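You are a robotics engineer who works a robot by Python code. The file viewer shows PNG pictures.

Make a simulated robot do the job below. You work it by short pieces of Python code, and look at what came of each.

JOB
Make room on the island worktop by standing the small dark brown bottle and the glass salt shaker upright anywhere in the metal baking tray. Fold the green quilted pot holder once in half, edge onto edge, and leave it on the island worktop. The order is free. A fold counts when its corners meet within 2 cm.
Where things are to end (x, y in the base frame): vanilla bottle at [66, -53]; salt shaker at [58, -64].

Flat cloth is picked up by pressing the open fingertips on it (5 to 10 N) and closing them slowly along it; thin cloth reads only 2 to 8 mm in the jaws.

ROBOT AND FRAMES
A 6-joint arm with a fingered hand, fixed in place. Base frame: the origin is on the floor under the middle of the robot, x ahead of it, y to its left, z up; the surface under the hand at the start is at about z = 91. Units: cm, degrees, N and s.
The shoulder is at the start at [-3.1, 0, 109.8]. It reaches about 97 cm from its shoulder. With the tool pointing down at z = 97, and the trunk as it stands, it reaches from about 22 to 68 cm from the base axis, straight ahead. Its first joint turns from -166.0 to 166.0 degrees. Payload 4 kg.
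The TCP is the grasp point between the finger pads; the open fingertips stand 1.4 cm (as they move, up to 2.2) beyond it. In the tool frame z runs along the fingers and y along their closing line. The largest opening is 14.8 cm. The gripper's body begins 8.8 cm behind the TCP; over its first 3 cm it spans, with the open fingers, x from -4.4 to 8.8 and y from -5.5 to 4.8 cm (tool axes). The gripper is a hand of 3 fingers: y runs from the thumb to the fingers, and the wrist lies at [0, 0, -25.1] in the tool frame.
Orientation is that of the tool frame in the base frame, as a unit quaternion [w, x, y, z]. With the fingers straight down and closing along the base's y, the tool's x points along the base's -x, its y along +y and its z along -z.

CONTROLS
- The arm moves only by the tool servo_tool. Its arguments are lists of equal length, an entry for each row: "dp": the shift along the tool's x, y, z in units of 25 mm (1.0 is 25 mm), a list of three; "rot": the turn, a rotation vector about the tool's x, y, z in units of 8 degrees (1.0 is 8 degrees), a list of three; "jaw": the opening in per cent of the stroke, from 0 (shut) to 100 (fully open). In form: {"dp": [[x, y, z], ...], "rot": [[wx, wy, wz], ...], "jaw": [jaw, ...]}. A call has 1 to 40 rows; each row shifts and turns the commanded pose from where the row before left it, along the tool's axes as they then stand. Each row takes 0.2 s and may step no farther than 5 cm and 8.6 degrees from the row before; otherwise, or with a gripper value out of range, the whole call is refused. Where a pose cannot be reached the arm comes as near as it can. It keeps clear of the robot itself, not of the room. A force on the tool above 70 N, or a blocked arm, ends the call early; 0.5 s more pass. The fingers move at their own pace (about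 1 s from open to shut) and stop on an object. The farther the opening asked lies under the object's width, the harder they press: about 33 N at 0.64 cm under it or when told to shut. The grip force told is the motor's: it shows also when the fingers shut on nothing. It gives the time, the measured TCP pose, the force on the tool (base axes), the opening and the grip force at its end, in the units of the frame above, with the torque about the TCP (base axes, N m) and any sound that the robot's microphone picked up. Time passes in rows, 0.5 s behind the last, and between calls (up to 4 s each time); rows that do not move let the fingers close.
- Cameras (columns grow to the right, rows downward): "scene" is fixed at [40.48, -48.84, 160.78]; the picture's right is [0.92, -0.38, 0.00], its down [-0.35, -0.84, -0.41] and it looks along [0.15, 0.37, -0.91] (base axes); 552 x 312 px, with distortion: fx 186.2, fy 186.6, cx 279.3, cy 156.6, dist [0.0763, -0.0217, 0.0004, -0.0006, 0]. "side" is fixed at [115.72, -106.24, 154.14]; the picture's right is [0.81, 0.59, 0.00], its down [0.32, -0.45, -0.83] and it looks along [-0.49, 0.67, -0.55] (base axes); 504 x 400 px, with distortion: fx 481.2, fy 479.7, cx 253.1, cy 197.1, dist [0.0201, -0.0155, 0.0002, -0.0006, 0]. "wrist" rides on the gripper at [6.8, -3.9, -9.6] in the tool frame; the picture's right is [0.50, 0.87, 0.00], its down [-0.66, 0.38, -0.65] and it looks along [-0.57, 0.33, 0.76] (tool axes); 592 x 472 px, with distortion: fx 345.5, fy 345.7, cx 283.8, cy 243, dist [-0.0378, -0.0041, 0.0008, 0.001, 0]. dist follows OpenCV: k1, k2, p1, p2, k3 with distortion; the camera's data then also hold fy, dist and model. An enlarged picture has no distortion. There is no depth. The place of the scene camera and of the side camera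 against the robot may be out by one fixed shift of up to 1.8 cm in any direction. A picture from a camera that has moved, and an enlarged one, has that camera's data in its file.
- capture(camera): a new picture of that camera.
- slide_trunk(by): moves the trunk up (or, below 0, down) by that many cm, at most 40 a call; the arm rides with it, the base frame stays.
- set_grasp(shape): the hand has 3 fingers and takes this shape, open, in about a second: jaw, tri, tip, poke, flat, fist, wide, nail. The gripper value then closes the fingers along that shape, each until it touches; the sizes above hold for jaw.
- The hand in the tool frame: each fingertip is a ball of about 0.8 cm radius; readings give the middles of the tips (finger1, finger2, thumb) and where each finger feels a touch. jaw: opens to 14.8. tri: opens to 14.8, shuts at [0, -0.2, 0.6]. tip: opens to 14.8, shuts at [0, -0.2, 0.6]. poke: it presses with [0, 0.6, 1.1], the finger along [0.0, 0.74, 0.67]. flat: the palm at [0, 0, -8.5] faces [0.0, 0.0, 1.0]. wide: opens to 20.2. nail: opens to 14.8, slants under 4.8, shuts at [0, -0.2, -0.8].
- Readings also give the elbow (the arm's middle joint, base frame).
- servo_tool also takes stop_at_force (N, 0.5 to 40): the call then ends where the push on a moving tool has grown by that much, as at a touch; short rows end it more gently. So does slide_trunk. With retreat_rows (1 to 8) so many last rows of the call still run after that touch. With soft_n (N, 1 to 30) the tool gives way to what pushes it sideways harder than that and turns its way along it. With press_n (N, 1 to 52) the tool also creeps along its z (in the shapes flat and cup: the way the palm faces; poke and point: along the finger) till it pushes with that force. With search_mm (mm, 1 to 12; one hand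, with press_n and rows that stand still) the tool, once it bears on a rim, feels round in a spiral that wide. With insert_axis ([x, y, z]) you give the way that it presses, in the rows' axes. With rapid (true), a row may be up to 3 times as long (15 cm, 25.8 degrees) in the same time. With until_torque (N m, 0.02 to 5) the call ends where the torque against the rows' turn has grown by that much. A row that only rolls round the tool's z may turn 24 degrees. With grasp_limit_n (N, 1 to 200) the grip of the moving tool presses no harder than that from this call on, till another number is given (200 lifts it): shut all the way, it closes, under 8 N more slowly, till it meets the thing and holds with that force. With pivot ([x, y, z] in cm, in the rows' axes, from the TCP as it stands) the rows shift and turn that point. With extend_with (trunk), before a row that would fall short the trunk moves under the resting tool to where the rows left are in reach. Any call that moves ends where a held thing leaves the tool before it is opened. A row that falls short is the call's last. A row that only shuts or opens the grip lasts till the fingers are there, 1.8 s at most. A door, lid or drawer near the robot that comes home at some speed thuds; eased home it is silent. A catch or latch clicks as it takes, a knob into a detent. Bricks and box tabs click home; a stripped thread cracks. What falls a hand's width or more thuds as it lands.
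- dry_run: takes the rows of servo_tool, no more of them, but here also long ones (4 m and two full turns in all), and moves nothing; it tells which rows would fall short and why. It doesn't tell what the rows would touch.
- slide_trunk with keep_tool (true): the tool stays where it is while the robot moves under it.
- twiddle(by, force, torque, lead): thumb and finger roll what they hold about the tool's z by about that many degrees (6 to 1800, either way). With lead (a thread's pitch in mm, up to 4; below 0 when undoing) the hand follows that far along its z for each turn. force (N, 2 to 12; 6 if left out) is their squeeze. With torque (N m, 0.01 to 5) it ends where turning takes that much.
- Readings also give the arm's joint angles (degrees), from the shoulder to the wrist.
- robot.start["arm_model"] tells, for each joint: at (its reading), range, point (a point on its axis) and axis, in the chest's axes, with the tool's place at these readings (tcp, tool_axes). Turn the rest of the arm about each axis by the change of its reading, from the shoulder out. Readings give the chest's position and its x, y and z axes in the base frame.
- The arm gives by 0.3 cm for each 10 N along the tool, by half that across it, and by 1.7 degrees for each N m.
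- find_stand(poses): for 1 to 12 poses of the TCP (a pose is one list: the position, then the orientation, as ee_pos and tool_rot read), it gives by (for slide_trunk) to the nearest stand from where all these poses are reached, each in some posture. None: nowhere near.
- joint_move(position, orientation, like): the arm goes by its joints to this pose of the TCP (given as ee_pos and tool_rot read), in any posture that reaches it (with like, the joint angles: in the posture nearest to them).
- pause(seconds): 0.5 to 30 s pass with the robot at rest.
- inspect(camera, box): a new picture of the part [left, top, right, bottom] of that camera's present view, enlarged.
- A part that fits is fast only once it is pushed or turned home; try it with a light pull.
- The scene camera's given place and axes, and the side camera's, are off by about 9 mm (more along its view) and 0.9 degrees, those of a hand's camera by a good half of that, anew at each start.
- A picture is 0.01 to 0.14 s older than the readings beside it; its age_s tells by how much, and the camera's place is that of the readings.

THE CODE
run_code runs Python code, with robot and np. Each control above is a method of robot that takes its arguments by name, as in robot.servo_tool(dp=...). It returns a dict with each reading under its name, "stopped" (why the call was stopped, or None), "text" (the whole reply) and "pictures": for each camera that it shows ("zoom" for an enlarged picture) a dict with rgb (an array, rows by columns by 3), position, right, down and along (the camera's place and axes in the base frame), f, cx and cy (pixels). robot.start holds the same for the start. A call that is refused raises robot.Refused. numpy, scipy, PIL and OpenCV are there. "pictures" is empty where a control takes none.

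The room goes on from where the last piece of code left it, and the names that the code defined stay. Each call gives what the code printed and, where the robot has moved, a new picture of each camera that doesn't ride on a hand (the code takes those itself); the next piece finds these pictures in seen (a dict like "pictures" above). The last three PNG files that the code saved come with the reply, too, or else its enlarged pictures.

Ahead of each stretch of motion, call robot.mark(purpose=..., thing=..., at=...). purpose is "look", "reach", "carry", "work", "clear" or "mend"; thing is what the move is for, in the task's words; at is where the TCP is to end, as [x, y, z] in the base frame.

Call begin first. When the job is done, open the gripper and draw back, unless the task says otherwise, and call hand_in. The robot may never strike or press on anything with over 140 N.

Request:
begin()

```text
The code runs in /workdir/runs/start0.
time_s: 0.0
ee_pos: [47.52, 0.05, 112.14]
tool_rot: [0.0, 0.0, 1.0, 0.0]
ft_force: [-0.4, 0.3, -0.4]
torque: [0.05, -0.01, 0.01]
finger_gap: 14.8
grasp_force: 0.1
shape: jaw
fingertips: [[7.15, 4.07, 0.6], [-7.11, 4.11, 0.56], [0.0, -8.22, 0.59]]
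joint angles: [-0.3, 11.2, 0.0, 87.0, -0.1, 73.0, -89.6]
elbow: [13.46, 0.37, 143.92]
trunk travel left (down, up): [-25.0, 6.7]
chest position: [-5.9, -0.05, 110.34]
chest axes: [[0.988, -0.0002, -0.1541], [0.0002, 1.0, 0.0], [0.1541, 0.0, 0.988]]
at 0 s; pictures: scene, side
```

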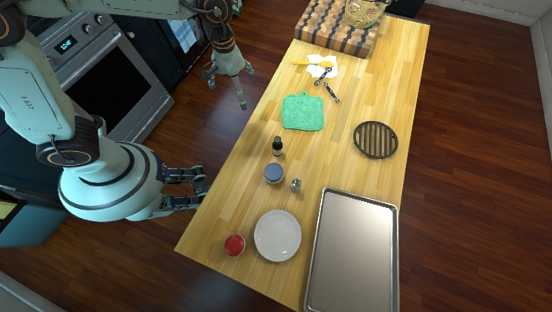

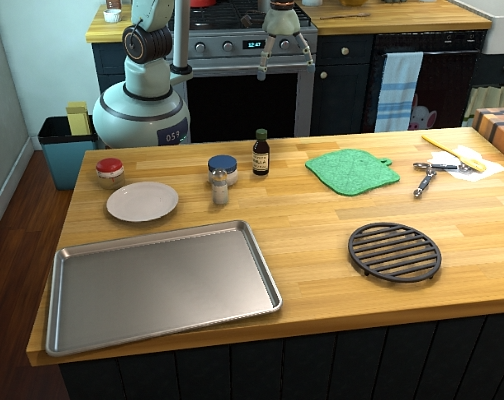

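```python
import numpy as np, cv2
from PIL import Image
print(robot.start.keys())
print(robot.start['text'])
for k,v in robot.start['pictures'].items():
    print(k,{a:(b if a!='rgb' else b.shape) for a,b in v.items()})
print(robot.start['arm_model'])
z1=robot.inspect(camera='scene',box=[240,120,330,210])
z2=robot.inspect(camera='side',box=[190,115,290,215])
z3=robot.inspect(camera='scene',box=[260,70,350,150])
for i,z in enumerate([z1,z2,z3]):
    p=z['pictures']['zoom']
    print({a:(b if a!='rgb' else b.shape) for a,b in p.items()})
    Image.fromarray(p['rgb']).save(f'z{i+1}.png')
```

```text
dict_keys(['stopped', 'text', 'time_s', 'ee_pos', 'tool_rot', 'ft_force', 'torque', 'finger_gap', 'grasp_force', 'shape', 'fingertips', 'joint angles', 'elbow', 'trunk travel left (down, up)', 'chest position', 'chest axes', 'pictures', 'arm_model'])
time_s: 0.0
ee_pos: [47.52, 0.05, 112.14]
tool_rot: [0.0, 0.0, 1.0, 0.0]
ft_force: [-0.4, 0.3, -0.4]
torque: [0.05, -0.01, 0.01]
finger_gap: 14.8
grasp_force: 0.1
shape: jaw
fingertips: [[7.15, 4.07, 0.6], [-7.11, 4.11, 0.56], [0.0, -8.22, 0.59]]
joint angles: [-0.3, 11.2, 0.0, 87.0, -0.1, 73.0, -89.6]
elbow: [13.46, 0.37, 143.92]
trunk travel left (down, up): [-25.0, 6.7]
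chest position: [-5.9, -0.05, 110.34]
chest axes: [[0.988, -0.0002, -0.1541], [0.0002, 1.0, 0.0], [0.1541, 0.0, 0.988]]
scene {'position': array([ 40.48, -48.84, 160.78]), 'right': array([ 0.924 , -0.3824,  0.    ]), 'down': array([-0.3496, -0.8447, -0.4053]), 'along': array([ 0.155 ,  0.3745, -0.9142]), 'f': 186.2, 'cx': 279.3, 'cy': 156.6, 'fy': 186.6, 'dist': array([ 0.0763, -0.0217,  0.0004, -0.0006,  0.    ]), 'model': 'radial', 'age_s': 0.108, 'rgb': (312, 552, 3)}
wrist {'position': array([ 40.66,  -3.61, 121.58]), 'right': array([-5.000e-01,  8.661e-01,  1.000e-04]), 'down': array([0.6558, 0.3784, 0.6532]), 'along': array([ 0.5657,  0.3267, -0.7571]), 'f': 345.5, 'cx': 283.8, 'cy': 243.0, 'fy': 345.7, 'dist': array([-0.0378, -0.0041,  0.0008,  0.001 ,  0.    ]), 'model': 'radial', 'age_s': 0.127, 'rgb': (472, 592, 3)}
side {'position': array([ 115.72, -106.24,  154.14]), 'right': array([0.8081, 0.589 , 0.    ]), 'down': array([ 0.3247, -0.4454, -0.8344]), 'along': array([-0.4915,  0.6743, -0.5512]), 'f': 481.2, 'cx': 253.1, 'cy': 197.1, 'fy': 479.7, 'dist': array([ 0.0201, -0.0155,  0.0002, -0.0006,  0.    ]), 'model': 'radial', 'age_s': 0.13, 'rgb': (400, 504, 3)}
{'at': [-0.33, 11.18, 0.0, 86.96, -0.06, 72.97, -89.64], 'range': [[-164.0, 164.0], [-84.0, 118.0], [0.0, 0.0], [2.0, 147.0], [-164.0, 164.0], [-115.0, 115.0], [-172.0, 172.0]], 'point': [[3.0, 0.0, -16.75], [3.0, 0.0, 0.0], [5.18, 0.01, 11.02], [13.99, 0.06, 35.99], [25.47, 0.13, 38.19], [48.74, 0.27, 34.86], [49.82, 0.26, 27.95]], 'axis': [[0.0, 0.0, -1.0], [-0.0058, 1.0, 0.0], [0.0, 0.0, 0.0], [-0.0058, 1.0, 0.0], [0.9899, 0.0057, -0.1416], [-0.0059, 1.0, -0.001], [0.1546, -0.0001, -0.988]], 'slides': [False, False, False, False, False, False, False], 'tcp': [52.61, 0.26, 10.1], 'tool_axes': [[-0.988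, 0.0003, -0.1546], [0.0003, 1.0, 0.0], [0.1546, -0.0001, -0.988]]}
{'position': array([ 40.48, -48.84, 160.78]), 'right': array([ 0.924 , -0.3824,  0.    ]), 'down': array([-0.3496, -0.8447, -0.4053]), 'along': array([ 0.155 ,  0.3745, -0.9142]), 'f': 654.9, 'cx': 256.0, 'cy': 128.0, 'age_s': 0.108, 'rgb': (315, 552, 3)}
{'position': array([ 115.72, -106.24,  154.14]), 'right': array([0.8081, 0.589 , 0.    ]), 'down': array([ 0.3247, -0.4454, -0.8344]), 'along': array([-0.4915,  0.6743, -0.5512]), 'f': 1899.1, 'cx': 303.5, 'cy': 324.6, 'age_s': 0.13, 'rgb': (396, 504, 3)}
{'position': array([ 40.48, -48.84, 160.78]), 'right': array([ 0.924 , -0.3824,  0.    ]), 'down': array([-0.3496, -0.8447, -0.4053]), 'along': array([ 0.155 ,  0.3745, -0.9142]), 'f': 745.4, 'cx': 174.2, 'cy': 340.6, 'age_s': 0.108, 'rgb': (315, 552, 3)}
at 0 s; pictures: z1.png, z2.png, z3.png
```

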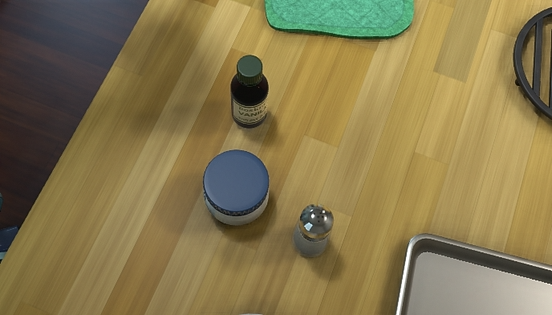

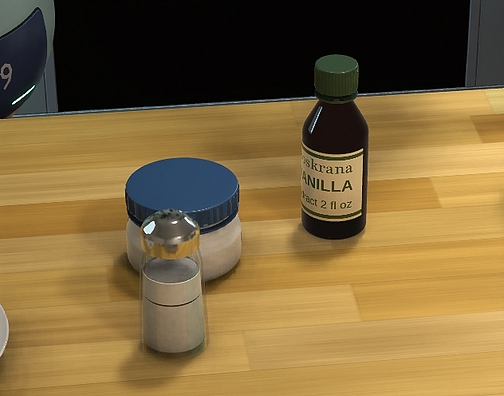

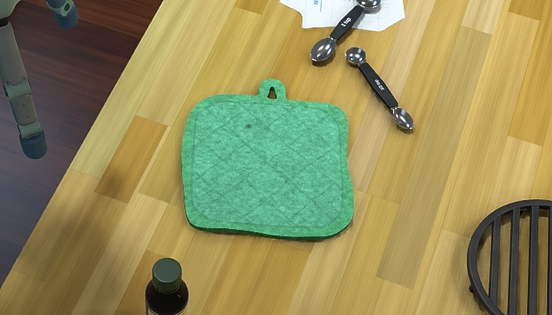

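```python
P={}
P['z1']=z1['pictures']['zoom'];P['z2']=z2['pictures']['zoom'];P['z3']=z3['pictures']['zoom']
w=robot.capture(camera='wrist'); P['w0']=w['pictures']['wrist']
z4=robot.inspect(camera='side',box=[295,125,415,215]);P['z4']=z4['pictures']['zoom']
z5=robot.inspect(camera='side',box=[30,190,300,380]);P['z5']=z5['pictures']['zoom']
def save(p,name,s=2):
    im=Image.fromarray(p['rgb']); im=im.resize((im.width*s,im.height*s),Image.LANCZOS); im.save(name)
save(P['w0'],'w0.png');save(P['z4'],'z4.png');save(P['z5'],'z5.png')
```

```text
at 0 s; pictures: w0.png, z4.png, z5.png
```

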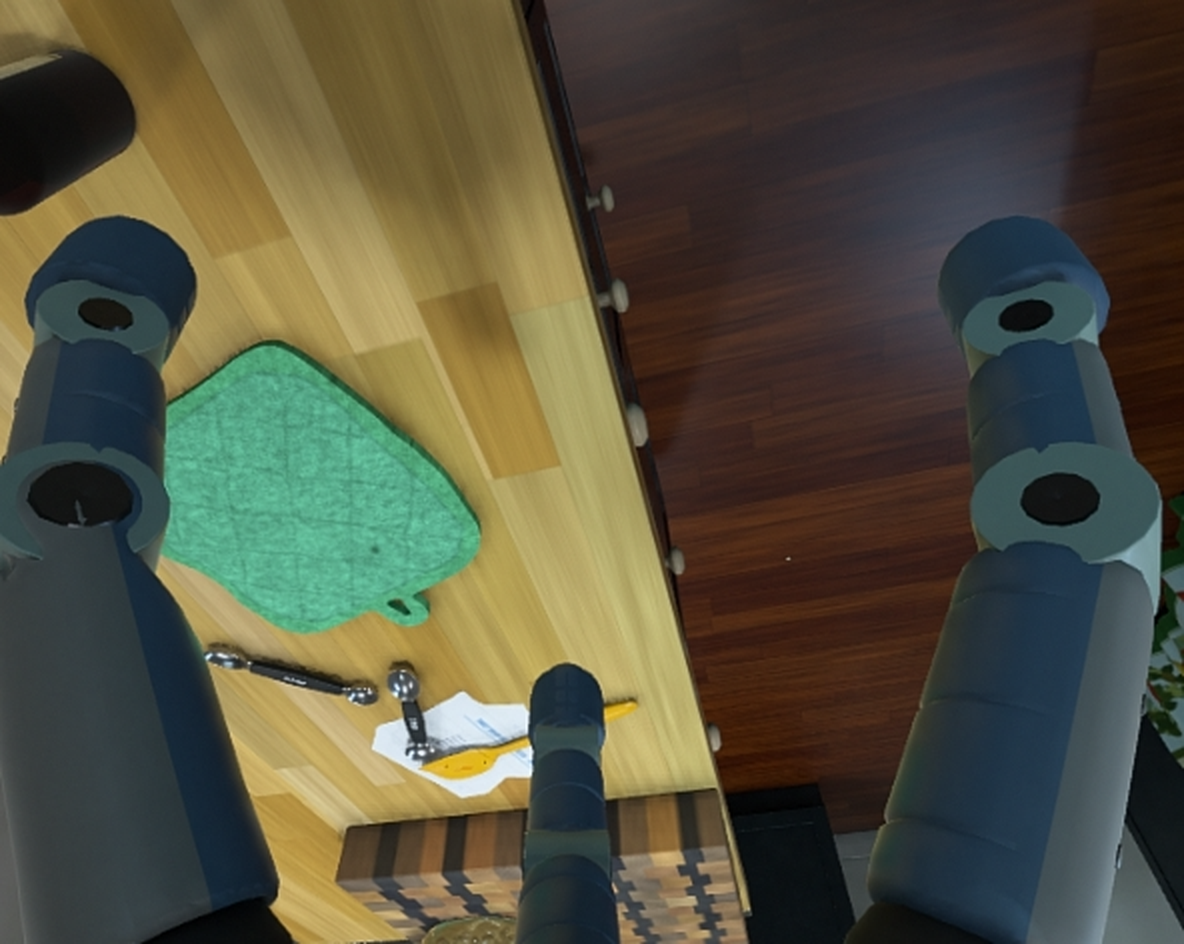

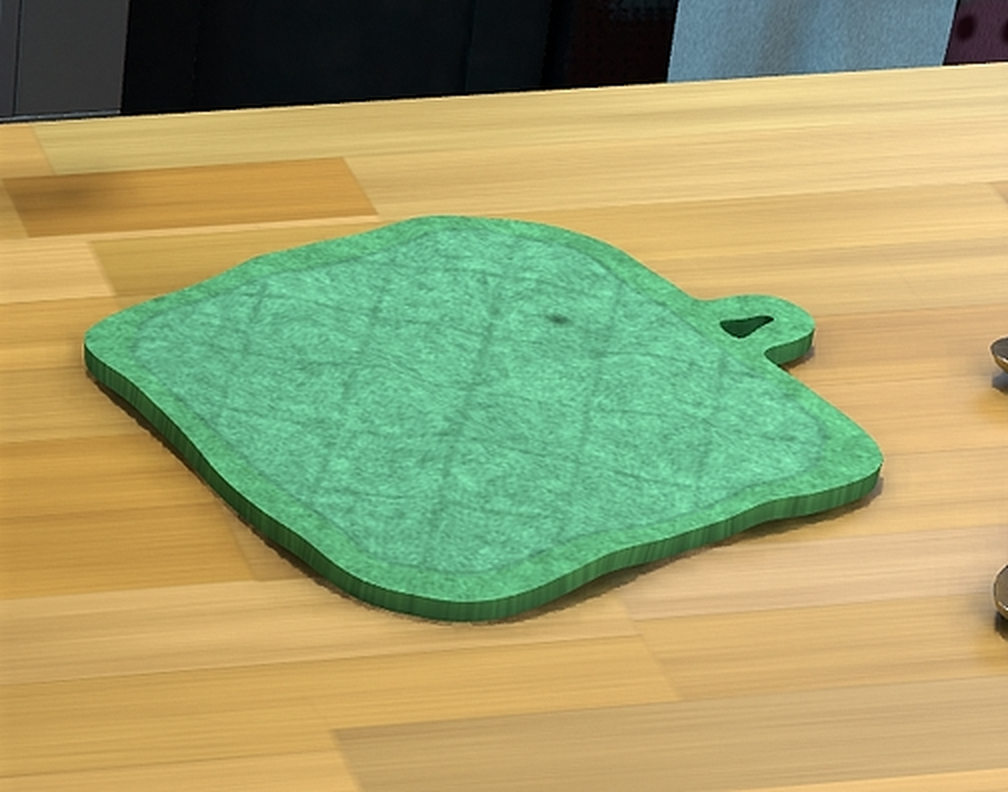

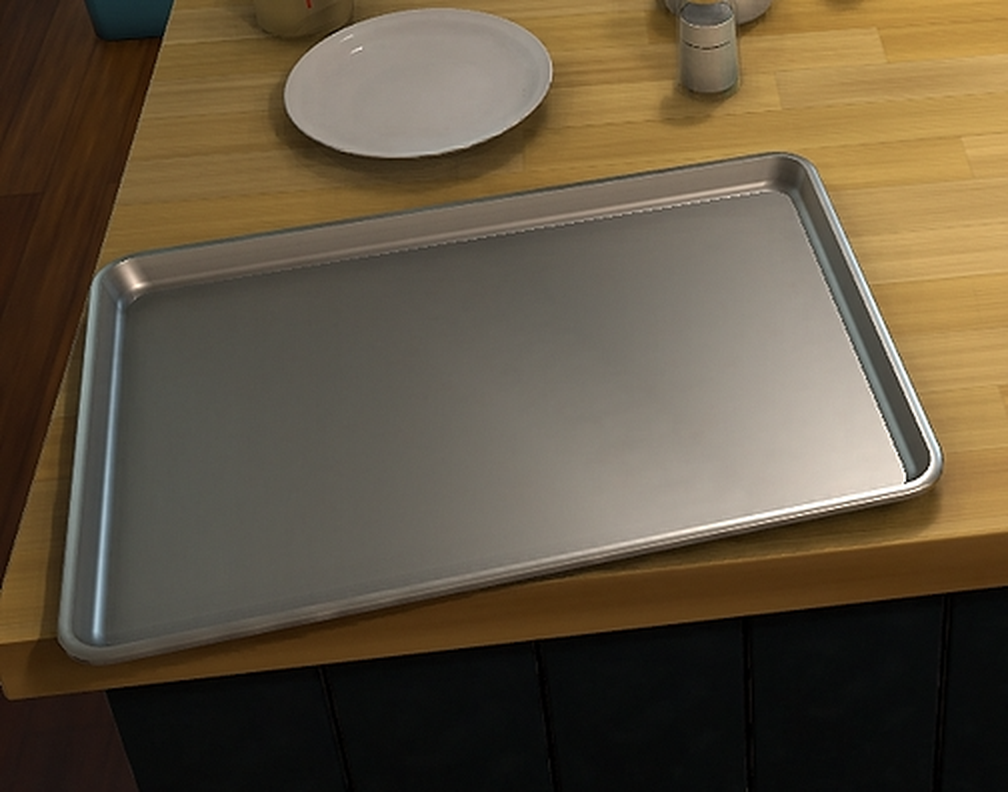

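```python
from scipy.spatial.transform import Rotation as Rot
def ray(p,u,v):
    fx=p['f'];fy=p.get('fy',fx)
    K=np.array([[fx,0,p['cx']],[0,fy,p['cy']],[0,0,1]])
    d=np.array(p.get('dist',np.zeros(5)),float)
    xy=cv2.undistortPoints(np.array([[[u,v]]],float),K,d)[0,0]
    r=p['right']*xy[0]+p['down']*xy[1]+p['along']
    return np.array(p['position'],float),r/np.linalg.norm(r)
def onz(p,u,v,z):
    o,r=ray(p,u,v);return o+r*(z-o[2])/r[2]
def proj(p,X):
    X=np.atleast_2d(np.array(X,float))-p['position']
    c=np.stack([X@p['right'],X@p['down'],X@p['along']],1)
    fx=p['f'];fy=p.get('fy',fx)
    K=np.array([[fx,0,p['cx']],[0,fy,p['cy']],[0,0,1]])
    d=np.array(p.get('dist',np.zeros(5)),float)
    return cv2.projectPoints(c,np.zeros(3),np.zeros(3),K,d)[0][:,0]
def tri(*obs):
    A=np.zeros((3,3));b=np.zeros(3);rs=[]
    for p,u,v in obs:
        o,r=ray(p,u,v);M=np.eye(3)-np.outer(r,r);A+=M;b+=M@o;rs.append((o,M))
    X=np.linalg.solve(A,b)
    return X.round(2),[round(float(np.linalg.norm(M@(X-o))),2) for o,M in rs]
np.set_printoptions(precision=2,suppress=True)
print('bottle cap',tri((P['z1'],249.5,66),(P['z2'],337,63)))
print('shaker top',tri((P['z1'],316,214),(P['z2'],170,214)))
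print('jar lid',tri((P['z1'],236,180),(P['z2'],182,183)))
print('spot',tri((P['z3'],248.5,126),(P['z4'],557/2,319/2)))
print('spot',tri((P['z3'],248.5,126),(P['w0'],375/2,550/2)))
print('spot',tri((P['z4'],557/2,319/2),(P['w0'],375/2,550/2)))
print('hole',tri((P['z3'],272,93),(P['z4'],748/2,326/2),(P['w0'],400/2,607/2)))
# wood block corners
for name,a,b,c in [('A',(110,146),(343/2,157/2),None)]:
    pass
print('wood corner',tri((P['z4'],343/2,157/2),(P['w0'],559/2,467/2)))
print('wood corner',tri((P['z4'],378/2,214/2),(P['w0'],496/2,478/2)))
print('wood corner',tri((P['z4'],3/2,180/2),(P['w0'],497/2,283/2)))
print('wood corner',tri((P['z4'],32/2,237/2),(P['w0'],418/2,303/2)))
for z in (91,91.8):
  print(z,'holder corners scene',[onz(P['z3'],u,v,z) for u,v in [(189,226),(351,231),(345,106),(195,102)]])
print('tray',[onz(P['z5'],u/2,v/2,93.5) for u,v in [(95,262),(800,150),(948,485),(55,660)]])
save(P['z1'],'z1.png');save(P['z2'],'z2.png');save(P['z3'],'z3.png')
```

```text
bottle cap (array([ 52.94, -17.38, 101.68]), [0.58, 0.58])
shaker top (array([ 53.1 , -33.94,  98.73]), [0.3, 0.3])
jar lid (array([ 47.59, -26.46,  95.52]), [0.45, 0.45])
spot (array([71.77,  3.16, 90.02]), [0.55, 0.55])
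spot (array([70.26,  0.61, 93.85]), [0.77, 0.77])
spot (array([73.08,  1.32, 91.86]), [0.24, 0.24])
hole (array([76.98,  5.16, 91.35]), [1.42, 0.74, 0.98])
wood corner (array([61.97,  8.08, 91.46]), [0.22, 0.22])
wood corner (array([64.68,  5.46, 91.21]), [0.21, 0.21])
wood corner (array([53.67,  0.05, 91.47]), [0.5, 0.5])
wood corner (array([56.48, -2.7 , 91.35]), [0.47, 0.47])
91 holder corners scene [array([59.08, -8.15, 91.  ]), array([ 75.23, -15.53,  91.  ]), array([82.77,  0.19, 91.  ]), array([66.52,  7.57, 91.  ])]
91.8 holder corners scene [array([58.87, -8.61, 91.8 ]), array([ 74.83, -15.91,  91.8 ]), array([82.29, -0.37, 91.8 ]), array([66.22,  6.93, 91.8 ])]
tray [array([ 41.42, -69.85,  93.5 ]), array([ 65.29, -40.15,  93.5 ]), array([ 86.09, -56.7 ,  93.5 ]), array([ 61.93, -86.14,  93.5 ])]
at 0 s; pictures: z1.png, z2.png, z3.png
```

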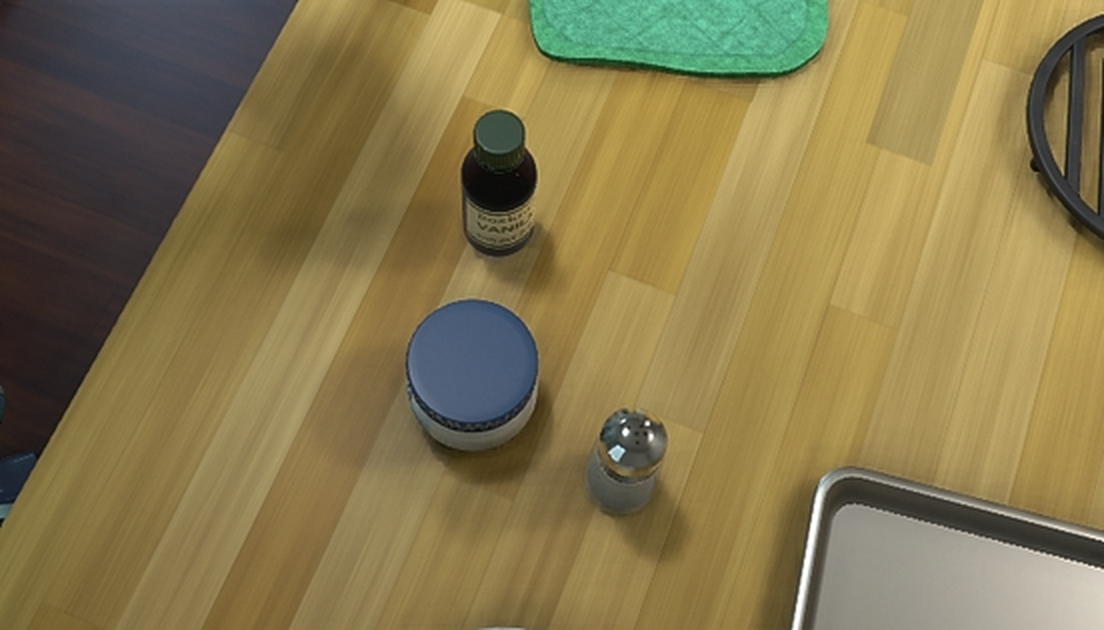

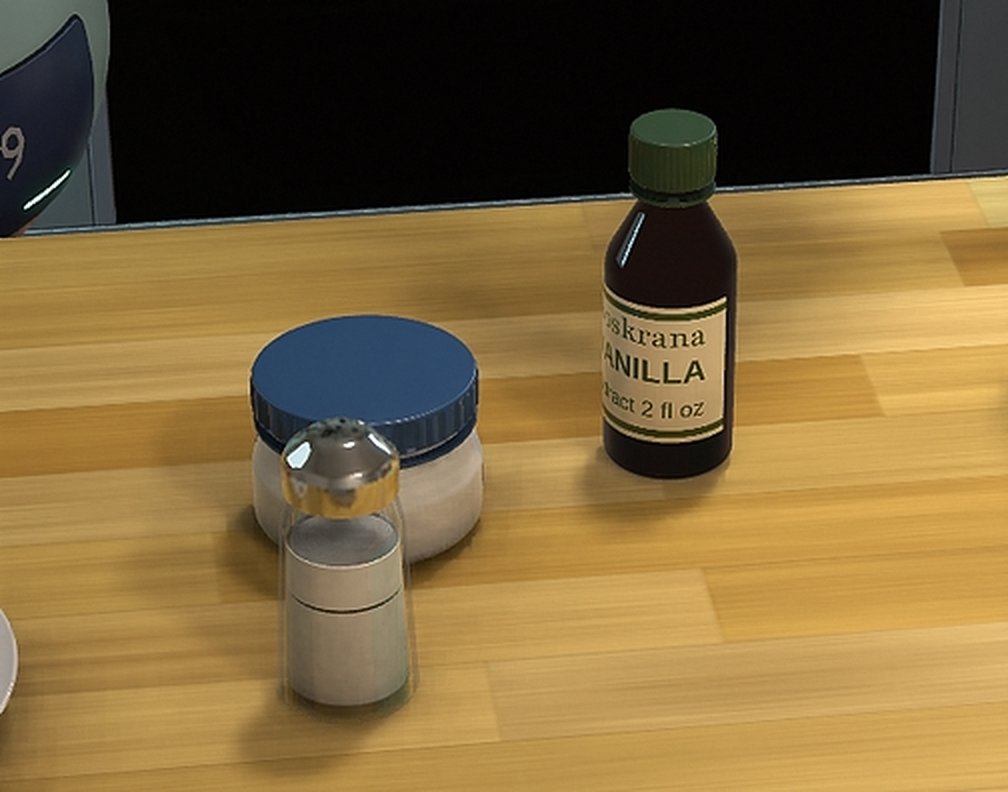

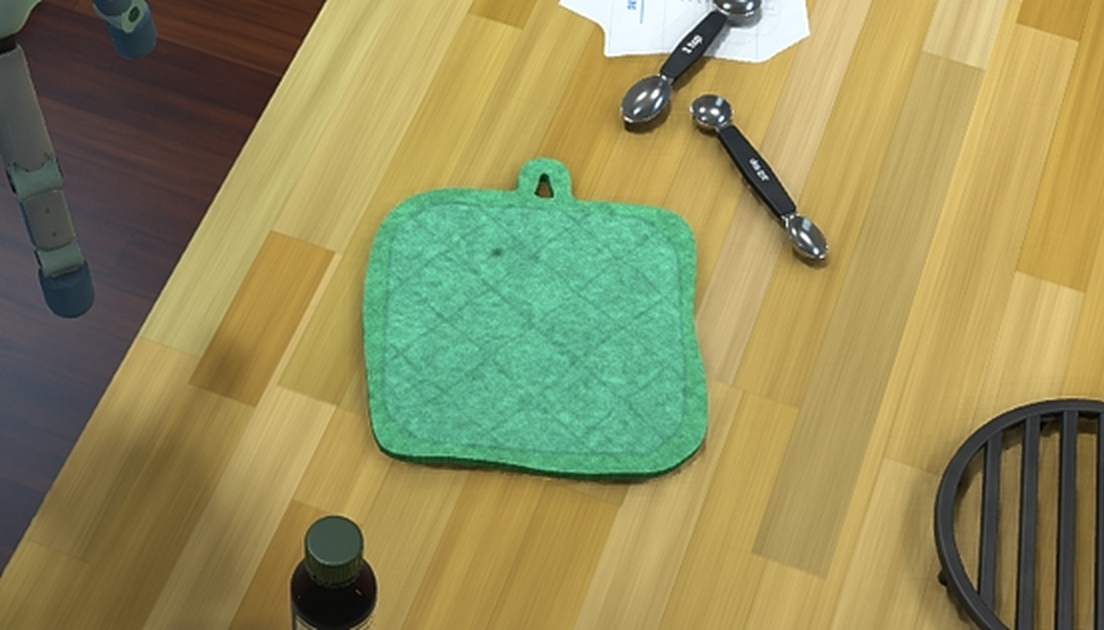

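```python
def Rq(q): return Rot.from_quat([q[1],q[2],q[3],q[0]]).as_matrix()
def tips(r): return np.array(r['ee_pos'])+np.array(r['fingertips'])@Rq(r['tool_rot']).T
T0=tips(robot.start);print(T0)
P['h1']=robot.inspect(camera='scene',box=[185,45,275,120])['pictures']['zoom']
P['h2']=robot.inspect(camera='side',box=[240,15,330,90])['pictures']['zoom']
def overlay(p,pts,name,s=2,r=0.8):
    im=cv2.resize(p['rgb'],None,fx=s,fy=s,interpolation=cv2.INTER_CUBIC).copy()
    for X in pts:
        uv=proj(p,X)[0];d=np.dot(np.array(X)-p['position'],p['along'])
        c=tuple(int(round(a)) for a in (uv+0.5)*s-0.5)
        cv2.circle(im,c,max(2,int(p['f']*r/d*s)),(255,0,0),1);cv2.circle(im,c,1,(255,0,0),-1)
    Image.fromarray(im).save(name)
overlay(P['h1'],T0,'a.png');overlay(P['h2'],T0,'b.png');overlay(P['w0'],T0,'c.png')
print(proj(P['h1'],T0)*2,proj(P['h2'],T0)*2,proj(P['w0'],T0)*2)
```

```text
[[ 40.37   4.12 111.54]
 [ 54.63   4.16 111.58]
 [ 47.52  -8.17 111.55]]
[[464.06 325.67]
 [795.07 225.28]
 [730.67 496.53]] [[321.95 490.23]
 [788.79 593.54]
 [276.53 674.  ]] [[1030.9   227.43]
 [ 557.86  699.16]
 [  72.68  232.62]]
at 0 s; pictures: a.png, b.png, c.png
```

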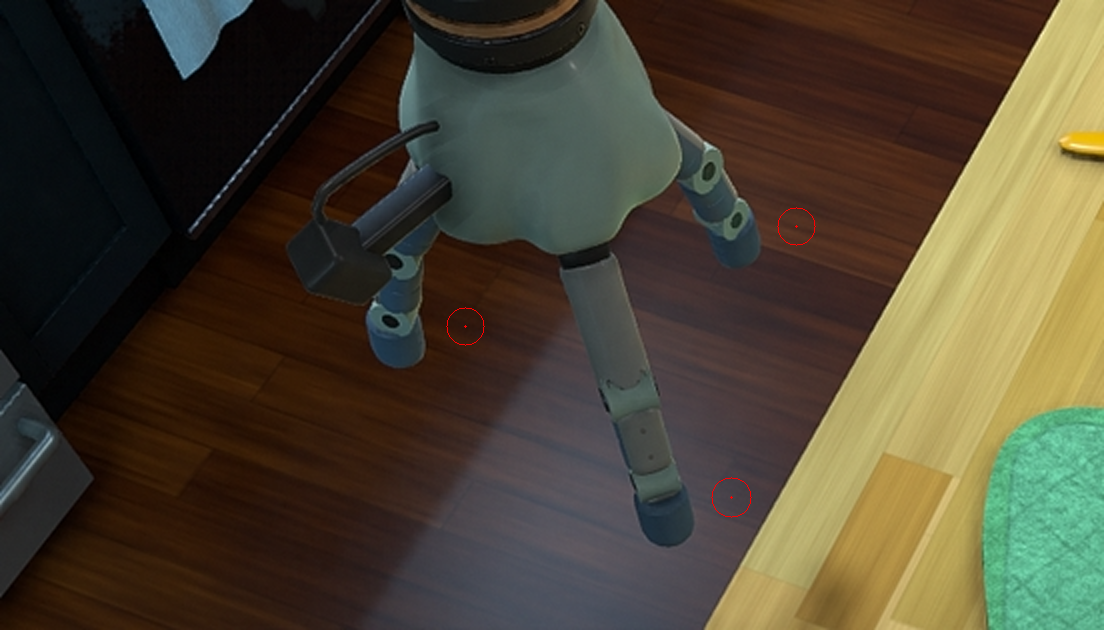

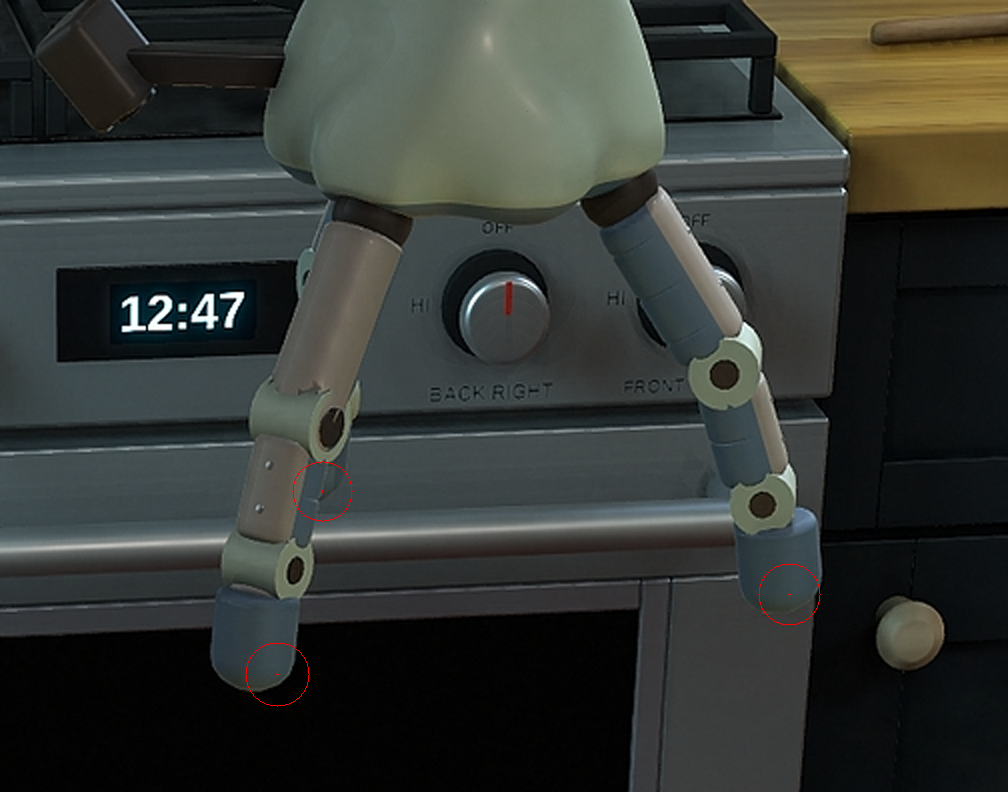

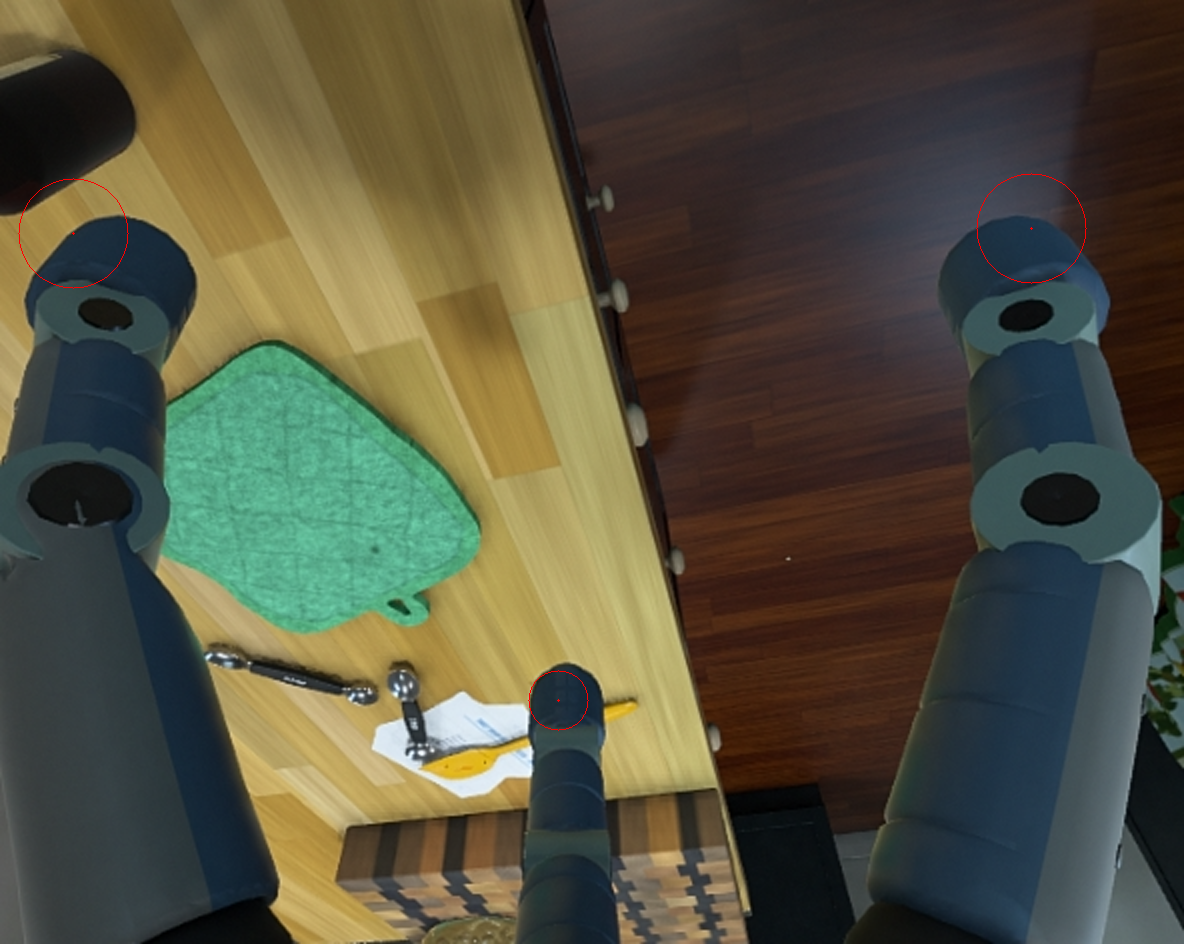

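```python
def tiles(cam,boxes):
    return [robot.inspect(camera=cam,box=list(b))['pictures']['zoom'] for b in boxes]
sc_t=tiles('scene',[(x,y,x+130,y+75) for x in (170,240,310) for y in (50,110,170,235)])
sd_t=tiles('side',[(x,y,x+140,y+110) for x in (20,135,250,364) for y in (115,200,280)])
X0,X1,Y0,Y1,RES=20,110,-95,30,0.1
def ortho(ps,z,X0=X0,X1=X1,Y0=Y0,Y1=Y1,res=RES,corr=None):
    # image: columns = -y (left to right), rows = -x (top to bottom)
    ys=np.arange(Y1,Y0,-res);xs=np.arange(X1,X0,-res)
    YY,XX=np.meshgrid(ys,xs);W=np.stack([XX,YY,np.full_like(XX,z)],-1)
    out=np.zeros(XX.shape+(3,));wt=np.zeros(XX.shape)
    for p in ps:
        if corr: p=corr(p)
        D=W-p['position'];cz=D@p['along'];x=(D@p['right'])/cz;y=(D@p['down'])/cz
        ok=cz>1
        if 'dist' in p:
            k1,k2,p1,p2,k3=p['dist'];r2=x*x+y*y;ok&=r2<3.5
            f=1+k1*r2+k2*r2*r2
            x,y=x*f+2*p1*x*y+p2*(r2+2*x*x),y*f+p1*(r2+2*y*y)+2*p2*x*y
        u=(x*p['f']+p['cx']).astype(np.float32);v=(y*p.get('fy',p['f'])+p['cy']).astype(np.float32)
        h,w_=p['rgb'].shape[:2]
        m=np.clip(np.minimum(np.minimum(u,w_-1-u),np.minimum(v,h-1-v)),0,None)*ok
        m=m**2
        out+=cv2.remap(p['rgb'],u,v,cv2.INTER_CUBIC)*m[...,None];wt+=m
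    return (out/np.maximum(wt,1e-6)[...,None]).astype(np.uint8)
o1=ortho(sc_t,91);o2=ortho(sd_t,91);o3=ortho([P['w0']],91)
Image.fromarray(o1).save('a.png');Image.fromarray(o2).save('b.png');Image.fromarray(o3).save('c.png')
```

```text
at 0 s; pictures: a.png, b.png, c.png
```

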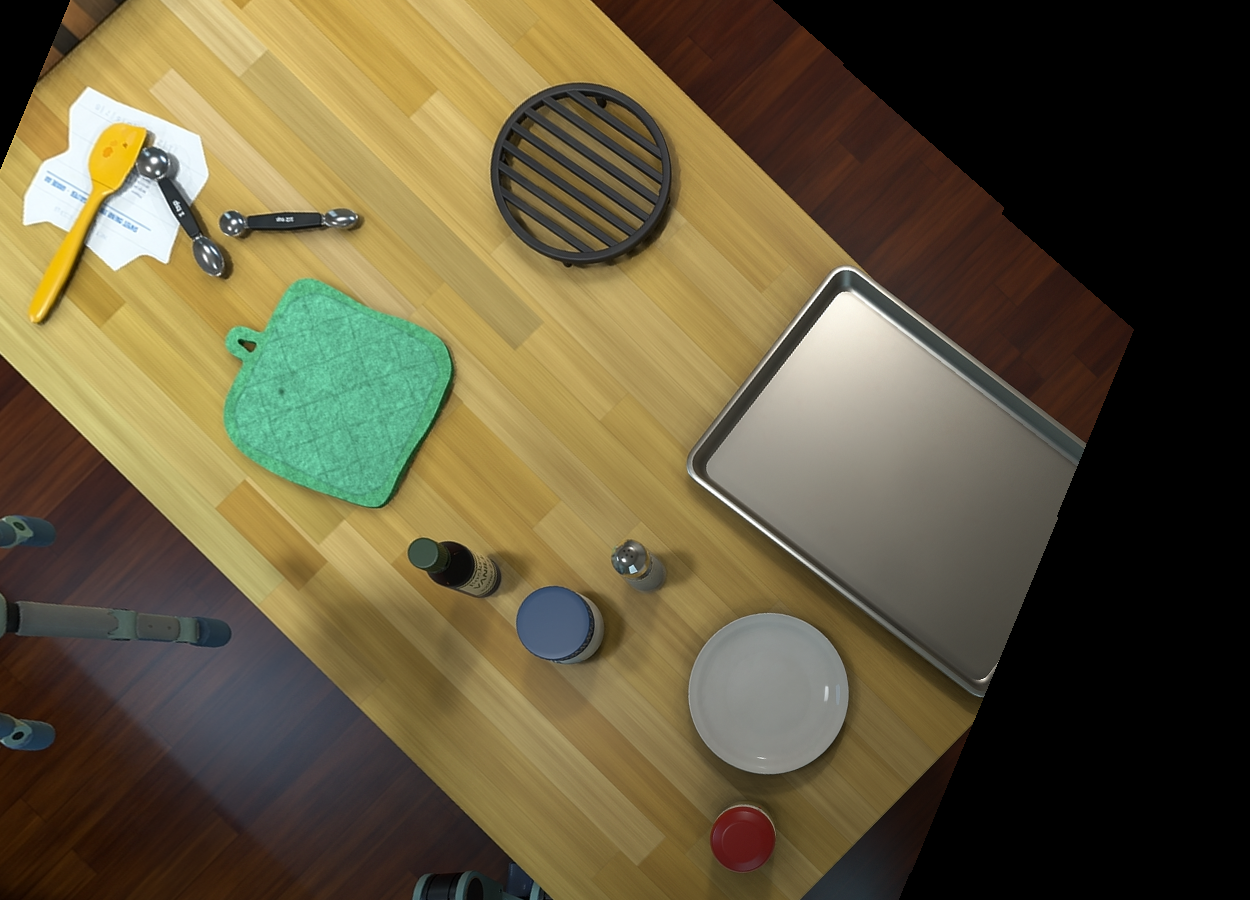

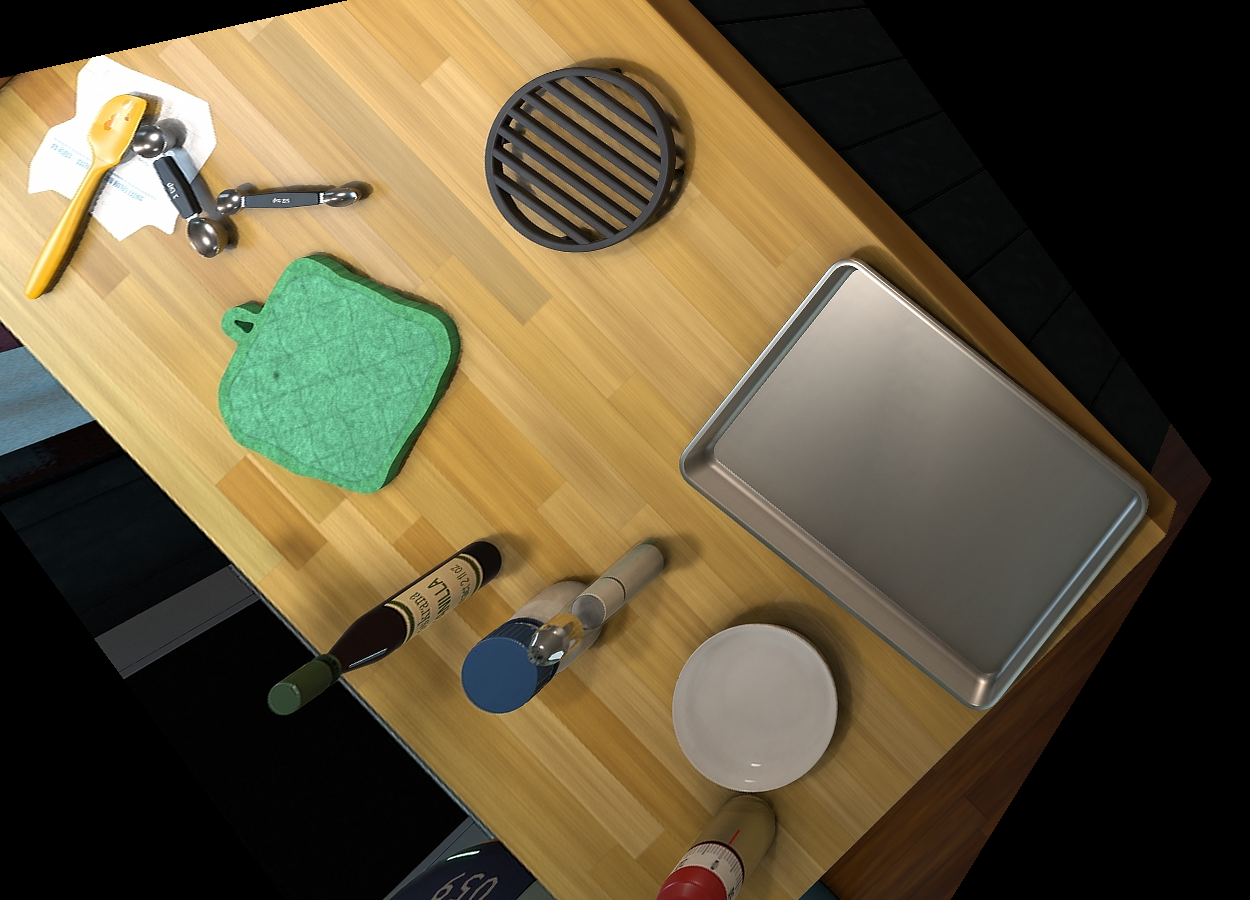

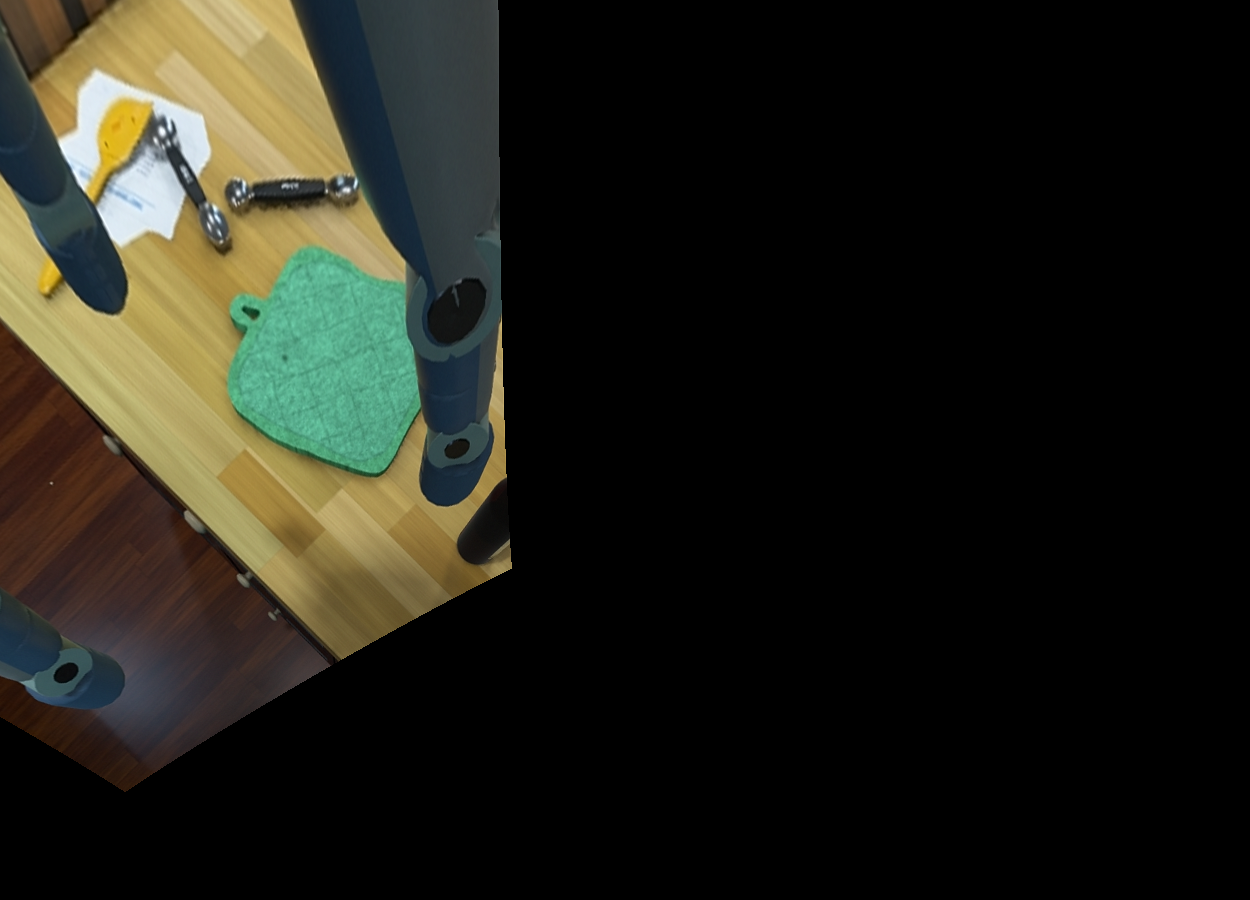

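```python
from scipy.optimize import least_squares
def prep(o):
    g=np.log(o.astype(np.float32)+8)
    g=g.mean(2)+0.7*(g[...,2]-g[...,0])
    return (cv2.GaussianBlur(g,(0,0),1.0)-cv2.GaussianBlur(g,(0,0),8)).astype(np.float32)
g1,g2,g3=prep(o1),prep(o2),prep(o3)
def match(ga,gb,pa,pb,h=18,s=7):
    t=ga[pa[1]-h:pa[1]+h+1,pa[0]-h:pa[0]+h+1];b=gb[pb[1]-h-s:pb[1]+h+s+1,pb[0]-h-s:pb[0]+h+s+1]
    r=cv2.matchTemplate(b,t,cv2.TM_CCOEFF_NORMED);_,m,_,l=cv2.minMaxLoc(r)
    return (pb[0]+l[0]-s,pb[1]+l[1]-s),round(m,2)
C=[((246,479),(249,456),(244,450)),((216,510),(218,487),(217,477)),((327,561),(328,539),(324,528)),((298,590),(298,568),(296,556)),
((345,520),(347,499),(342,489)),((515,349),(524,324),None),((543,323),(551,297),None),((169,69),(178,42),(175,52)),((240,76),(250,49),(241,58)),
((437,91),(447,58),None),((411,117),(421,85),None),((558,504),(564,483),None),((534,528),(540,508),None),((637,865),(636,847),None),((665,835),(665,824),None),
((104,327),(108,298),None),((602,419),(610,397),None),((762,290),(773,263),None),((418,539),(420,517),(415,506)),((258,605),(258,583),(258,569))]
M=[]
for a,b,c in C:
    mb=match(g1,g2,a,b);mc=match(g1,g3,a,c) if c else None
    print(a,b,mb,c,mc);M.append((a,mb,mc))
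```

```text
(246, 479) (249, 456) ((246, 455), 0.32) (244, 450) ((246, 448), 0.78)
(216, 510) (218, 487) ((216, 487), 0.98) (217, 477) ((217, 479), 0.99)
(327, 561) (328, 539) ((327, 540), 0.98) (324, 528) ((325, 529), 1.0)
(298, 590) (298, 568) ((297, 570), 0.96) (296, 556) ((296, 557), 0.98)
(345, 520) (347, 499) ((340, 506), 0.64) (342, 489) ((343, 486), 0.85)
(515, 349) (524, 324) ((523, 324), 0.96) None None
(543, 323) (551, 297) ((552, 297), 0.96) None None
(169, 69) (178, 42) ((178, 35), 0.34) (175, 52) ((173, 51), 0.97)
(240, 76) (250, 49) ((257, 48), 0.47) (241, 58) ((241, 57), 0.97)
(437, 91) (447, 58) ((449, 57), 0.99) None None
(411, 117) (421, 85) ((422, 84), 0.98) None None
(558, 504) (564, 483) ((563, 484), 0.98) None None
(534, 528) (540, 508) ((538, 509), 0.98) None None
(637, 865) (636, 847) ((639, 854), 0.5) None None
(665, 835) (665, 824) ((664, 828), 0.97) None None
(104, 327) (108, 298) ((107, 298), 0.96) None None
(602, 419) (610, 397) ((610, 398), 0.96) None None
(762, 290) (773, 263) ((777, 265), 0.98) None None
(418, 539) (420, 517) ((416, 524), 0.29) (415, 506) ((422, 500), 0.28)
(258, 605) (258, 583) ((251, 578), 0.77) (258, 569) ((261, 576), 0.54)
at 0 s; pictures: none, as the robot has not moved
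```

```python
def o2w(px,z=91): return np.array([X1-px[1]*RES,Y1-px[0]*RES,z])
def nomcam(name,p): # ideal pinhole with same pose
    return dict(position=p['position'],right=p['right'],down=p['down'],along=p['along'],f=1000.,cx=0.,cy=0.)
SC=nomcam('scene',P['z1']);SD=nomcam('side',P['z2']);W0=nomcam('wrist',P['w0'])
def applyc(p,d):
    q=dict(p);A=np.stack([p['right'],p['down'],p['along']],1)
    q['position']=np.array(p['position'])+A@d[:3]
    B=A@Rot.from_rotvec(np.radians(d[3:6])).as_matrix()
    q['right'],q['down'],q['along']=B[:,0],B[:,1],B[:,2];return q
def ang(p,X):
    D=np.array(X)-p['position'];return np.array([D@p['right'],D@p['down']])/(D@p['along'])
def pix2ang(p,u,v):
    o,r=ray(p,u,v);return ang(p,o+r*50)
feat=[] # list of list of (camname, pose, ang, sigma)
for a,mb,mc in M:
    obs=[('scene',SC,ang(SC,o2w(a)),0.0012)]
    if mb[1]>0.9: obs.append(('side',SD,ang(SD,o2w(mb[0])),0.0008))
    if mc and mc[1]>0.9: obs.append(('wrist',W0,ang(W0,o2w(mc[0])),0.002))
    if len(obs)>1: feat.append((o2w(a),obs))
known=[('scene',SC,pix2ang(P['h1'],397/2,347/2),T0[0],0.003),('scene',SC,pix2ang(P['h1'],737/2,248/2),T0[1],0.003),('scene',SC,pix2ang(P['h1'],667/2,524/2),T0[2],0.003),
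('side',SD,pix2ang(P['h2'],777/2,582/2),T0[1],0.002),('side',SD,pix2ang(P['h2'],254/2,660/2),T0[2],0.002),
('wrist',W0,pix2ang(P['w0'],1018/2,275/2),T0[0],0.025),('wrist',W0,pix2ang(P['w0'],566/2,697/2),T0[1],0.015),('wrist',W0,pix2ang(P['w0'],115/2,275/2),T0[2],0.025)]
free=[]
free.append((np.array([53,-17.4,101.7]),[('scene',SC,pix2ang(P['z1'],249.5,66),0.001),('side',SD,pix2ang(P['z2'],336.5,63.5),0.0007)]))
free.append((np.array([47.6,-26.5,95.5]),[('scene',SC,pix2ang(P['z1'],236,180),0.001),('side',SD,pix2ang(P['z2'],182.5,183.5),0.0007)]))
free.append((np.array([72,2,92]),[('scene',SC,pix2ang(P['z3'],248.5,126),0.001),('side',SD,pix2ang(P['z4'],557/2,319/2),0.0007),('wrist',W0,pix2ang(P['w0'],375/2,550/2),0.002)]))
idx={'scene':0,'side':6,'wrist':12}
def solve(zprior=(91,0.4)):
    def res(x):
        r=[]
        for n,(sp,sr) in {'scene':(1.0,0.6),'side':(1.0,0.6),'wrist':(0.35,0.35)}.items():
            d=x[idx[n]:idx[n]+6];r+=list(d[:3]/sp)+list(d[3:]/sr)
        z=x[18];r.append((z-zprior[0])/zprior[1]);k=19
        for X,obs in feat:
            Xw=np.array([x[k],x[k+1],z]);k+=2
            for n,p,a,s in obs: r+=list((ang(applyc(p,x[idx[n]:idx[n]+6]),Xw)-a)/s)
        for X,obs in free:
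            Xw=x[k:k+3];k+=3
            for n,p,a,s in obs: r+=list((ang(applyc(p,x[idx[n]:idx[n]+6]),Xw)-a)/s)
        for n,p,a,X,s in known: r+=list((ang(applyc(p,x[idx[n]:idx[n]+6]),X)-a)/s)
        return np.array(r)
    x0=np.concatenate([np.zeros(18),[91]]+[X[:2] for X,_ in feat]+[X for X,_ in free])
    s=least_squares(res,x0,loss='soft_l1',f_scale=2)
    cov=np.linalg.inv(s.jac.T@s.jac)
    return s,np.sqrt(np.diag(cov))
s,sd=solve()
CAL={n:s.x[i:i+6] for n,i in idx.items()}
print(CAL,s.x[18],sd[18]);print(s.fun);print(s.x[-9:],sd[-9:])
def cs(p):return applyc(p,CAL['scene'])
def cd(p):return applyc(p,CAL['side'])
def cw(p):return applyc(p,CAL['wrist'])
print('bottle cap',tri((cs(P['z1']),249.5,66),(cd(P['z2']),337,63)))
print('shaker top',tri((cs(P['z1']),316,214),(cd(P['z2']),170,214)))
ZT=s.x[18]
o1=ortho(sc_t,ZT,corr=cs);o2=ortho(sd_t,ZT,corr=cd);o3=ortho([P['w0']],ZT,corr=cw)
Image.fromarray(((o1.astype(int)+o2)//2).astype(np.uint8)).save('a.png')
```

```text
{'scene': array([ 1.29, -1.36, -0.27, -0.38,  1.02,  0.23]), 'side': array([ 0.81, -0.63,  0.99, -0.38,  0.02, -0.45]), 'wrist': array([-0.07, -0.47, -0.88, -0.61, -0.21,  0.03])} 91.1040505843801 0.20153294774043504
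[ 1.29 -1.36 -0.27 -0.64  1.7   0.39  0.81 -0.63  0.99 -0.63  0.03 -0.74
 -0.19 -1.34 -2.51 -1.74 -0.59  0.07  0.26  0.14  0.39 -0.18  0.2   0.29
  0.3   0.36  0.05 -0.23 -0.01  0.21 -0.01  0.43 -0.21  0.44  0.07  0.15
 -0.59  0.02  0.11  0.07 -0.12  0.18 -0.06 -0.1  -0.18 -0.08  0.27  0.06
  0.47 -0.19  0.08 -0.15  0.4   0.12 -0.28 -0.18  0.11 -0.03 -0.16 -0.08
  0.17  0.13 -0.04 -0.09 -0.17 -0.04  0.12  0.11 -0.04 -0.08  0.05  0.12
  0.13 -0.01 -0.1  -0.06  0.13 -0.36  0.45  0.48  0.13  0.1   0.32  0.2
 -0.33  0.04 -0.13 -0.14  0.08  0.1  -0.36 -0.41  0.17 -0.5  -0.24  0.42
  0.06 -0.47 -0.28  0.41  0.24 -0.89 -0.21 -0.05 -0.38 -0.56 -0.46 -0.17
 -0.47 -0.84 -0.4  -0.25  0.13  0.05 -0.09]
[ 55.07 -18.39 102.66  49.86 -27.21  96.44  73.64   1.03  91.93] [0.14 0.2  0.19 0.15 0.22 0.21 0.21 0.2  0.21]
bottle cap (array([ 55.08, -18.39, 102.68]), [0.03, 0.03])
shaker top (array([ 55.27, -34.6 ,  99.72]), [0.07, 0.07])
at 0 s; pictures: a.png
```

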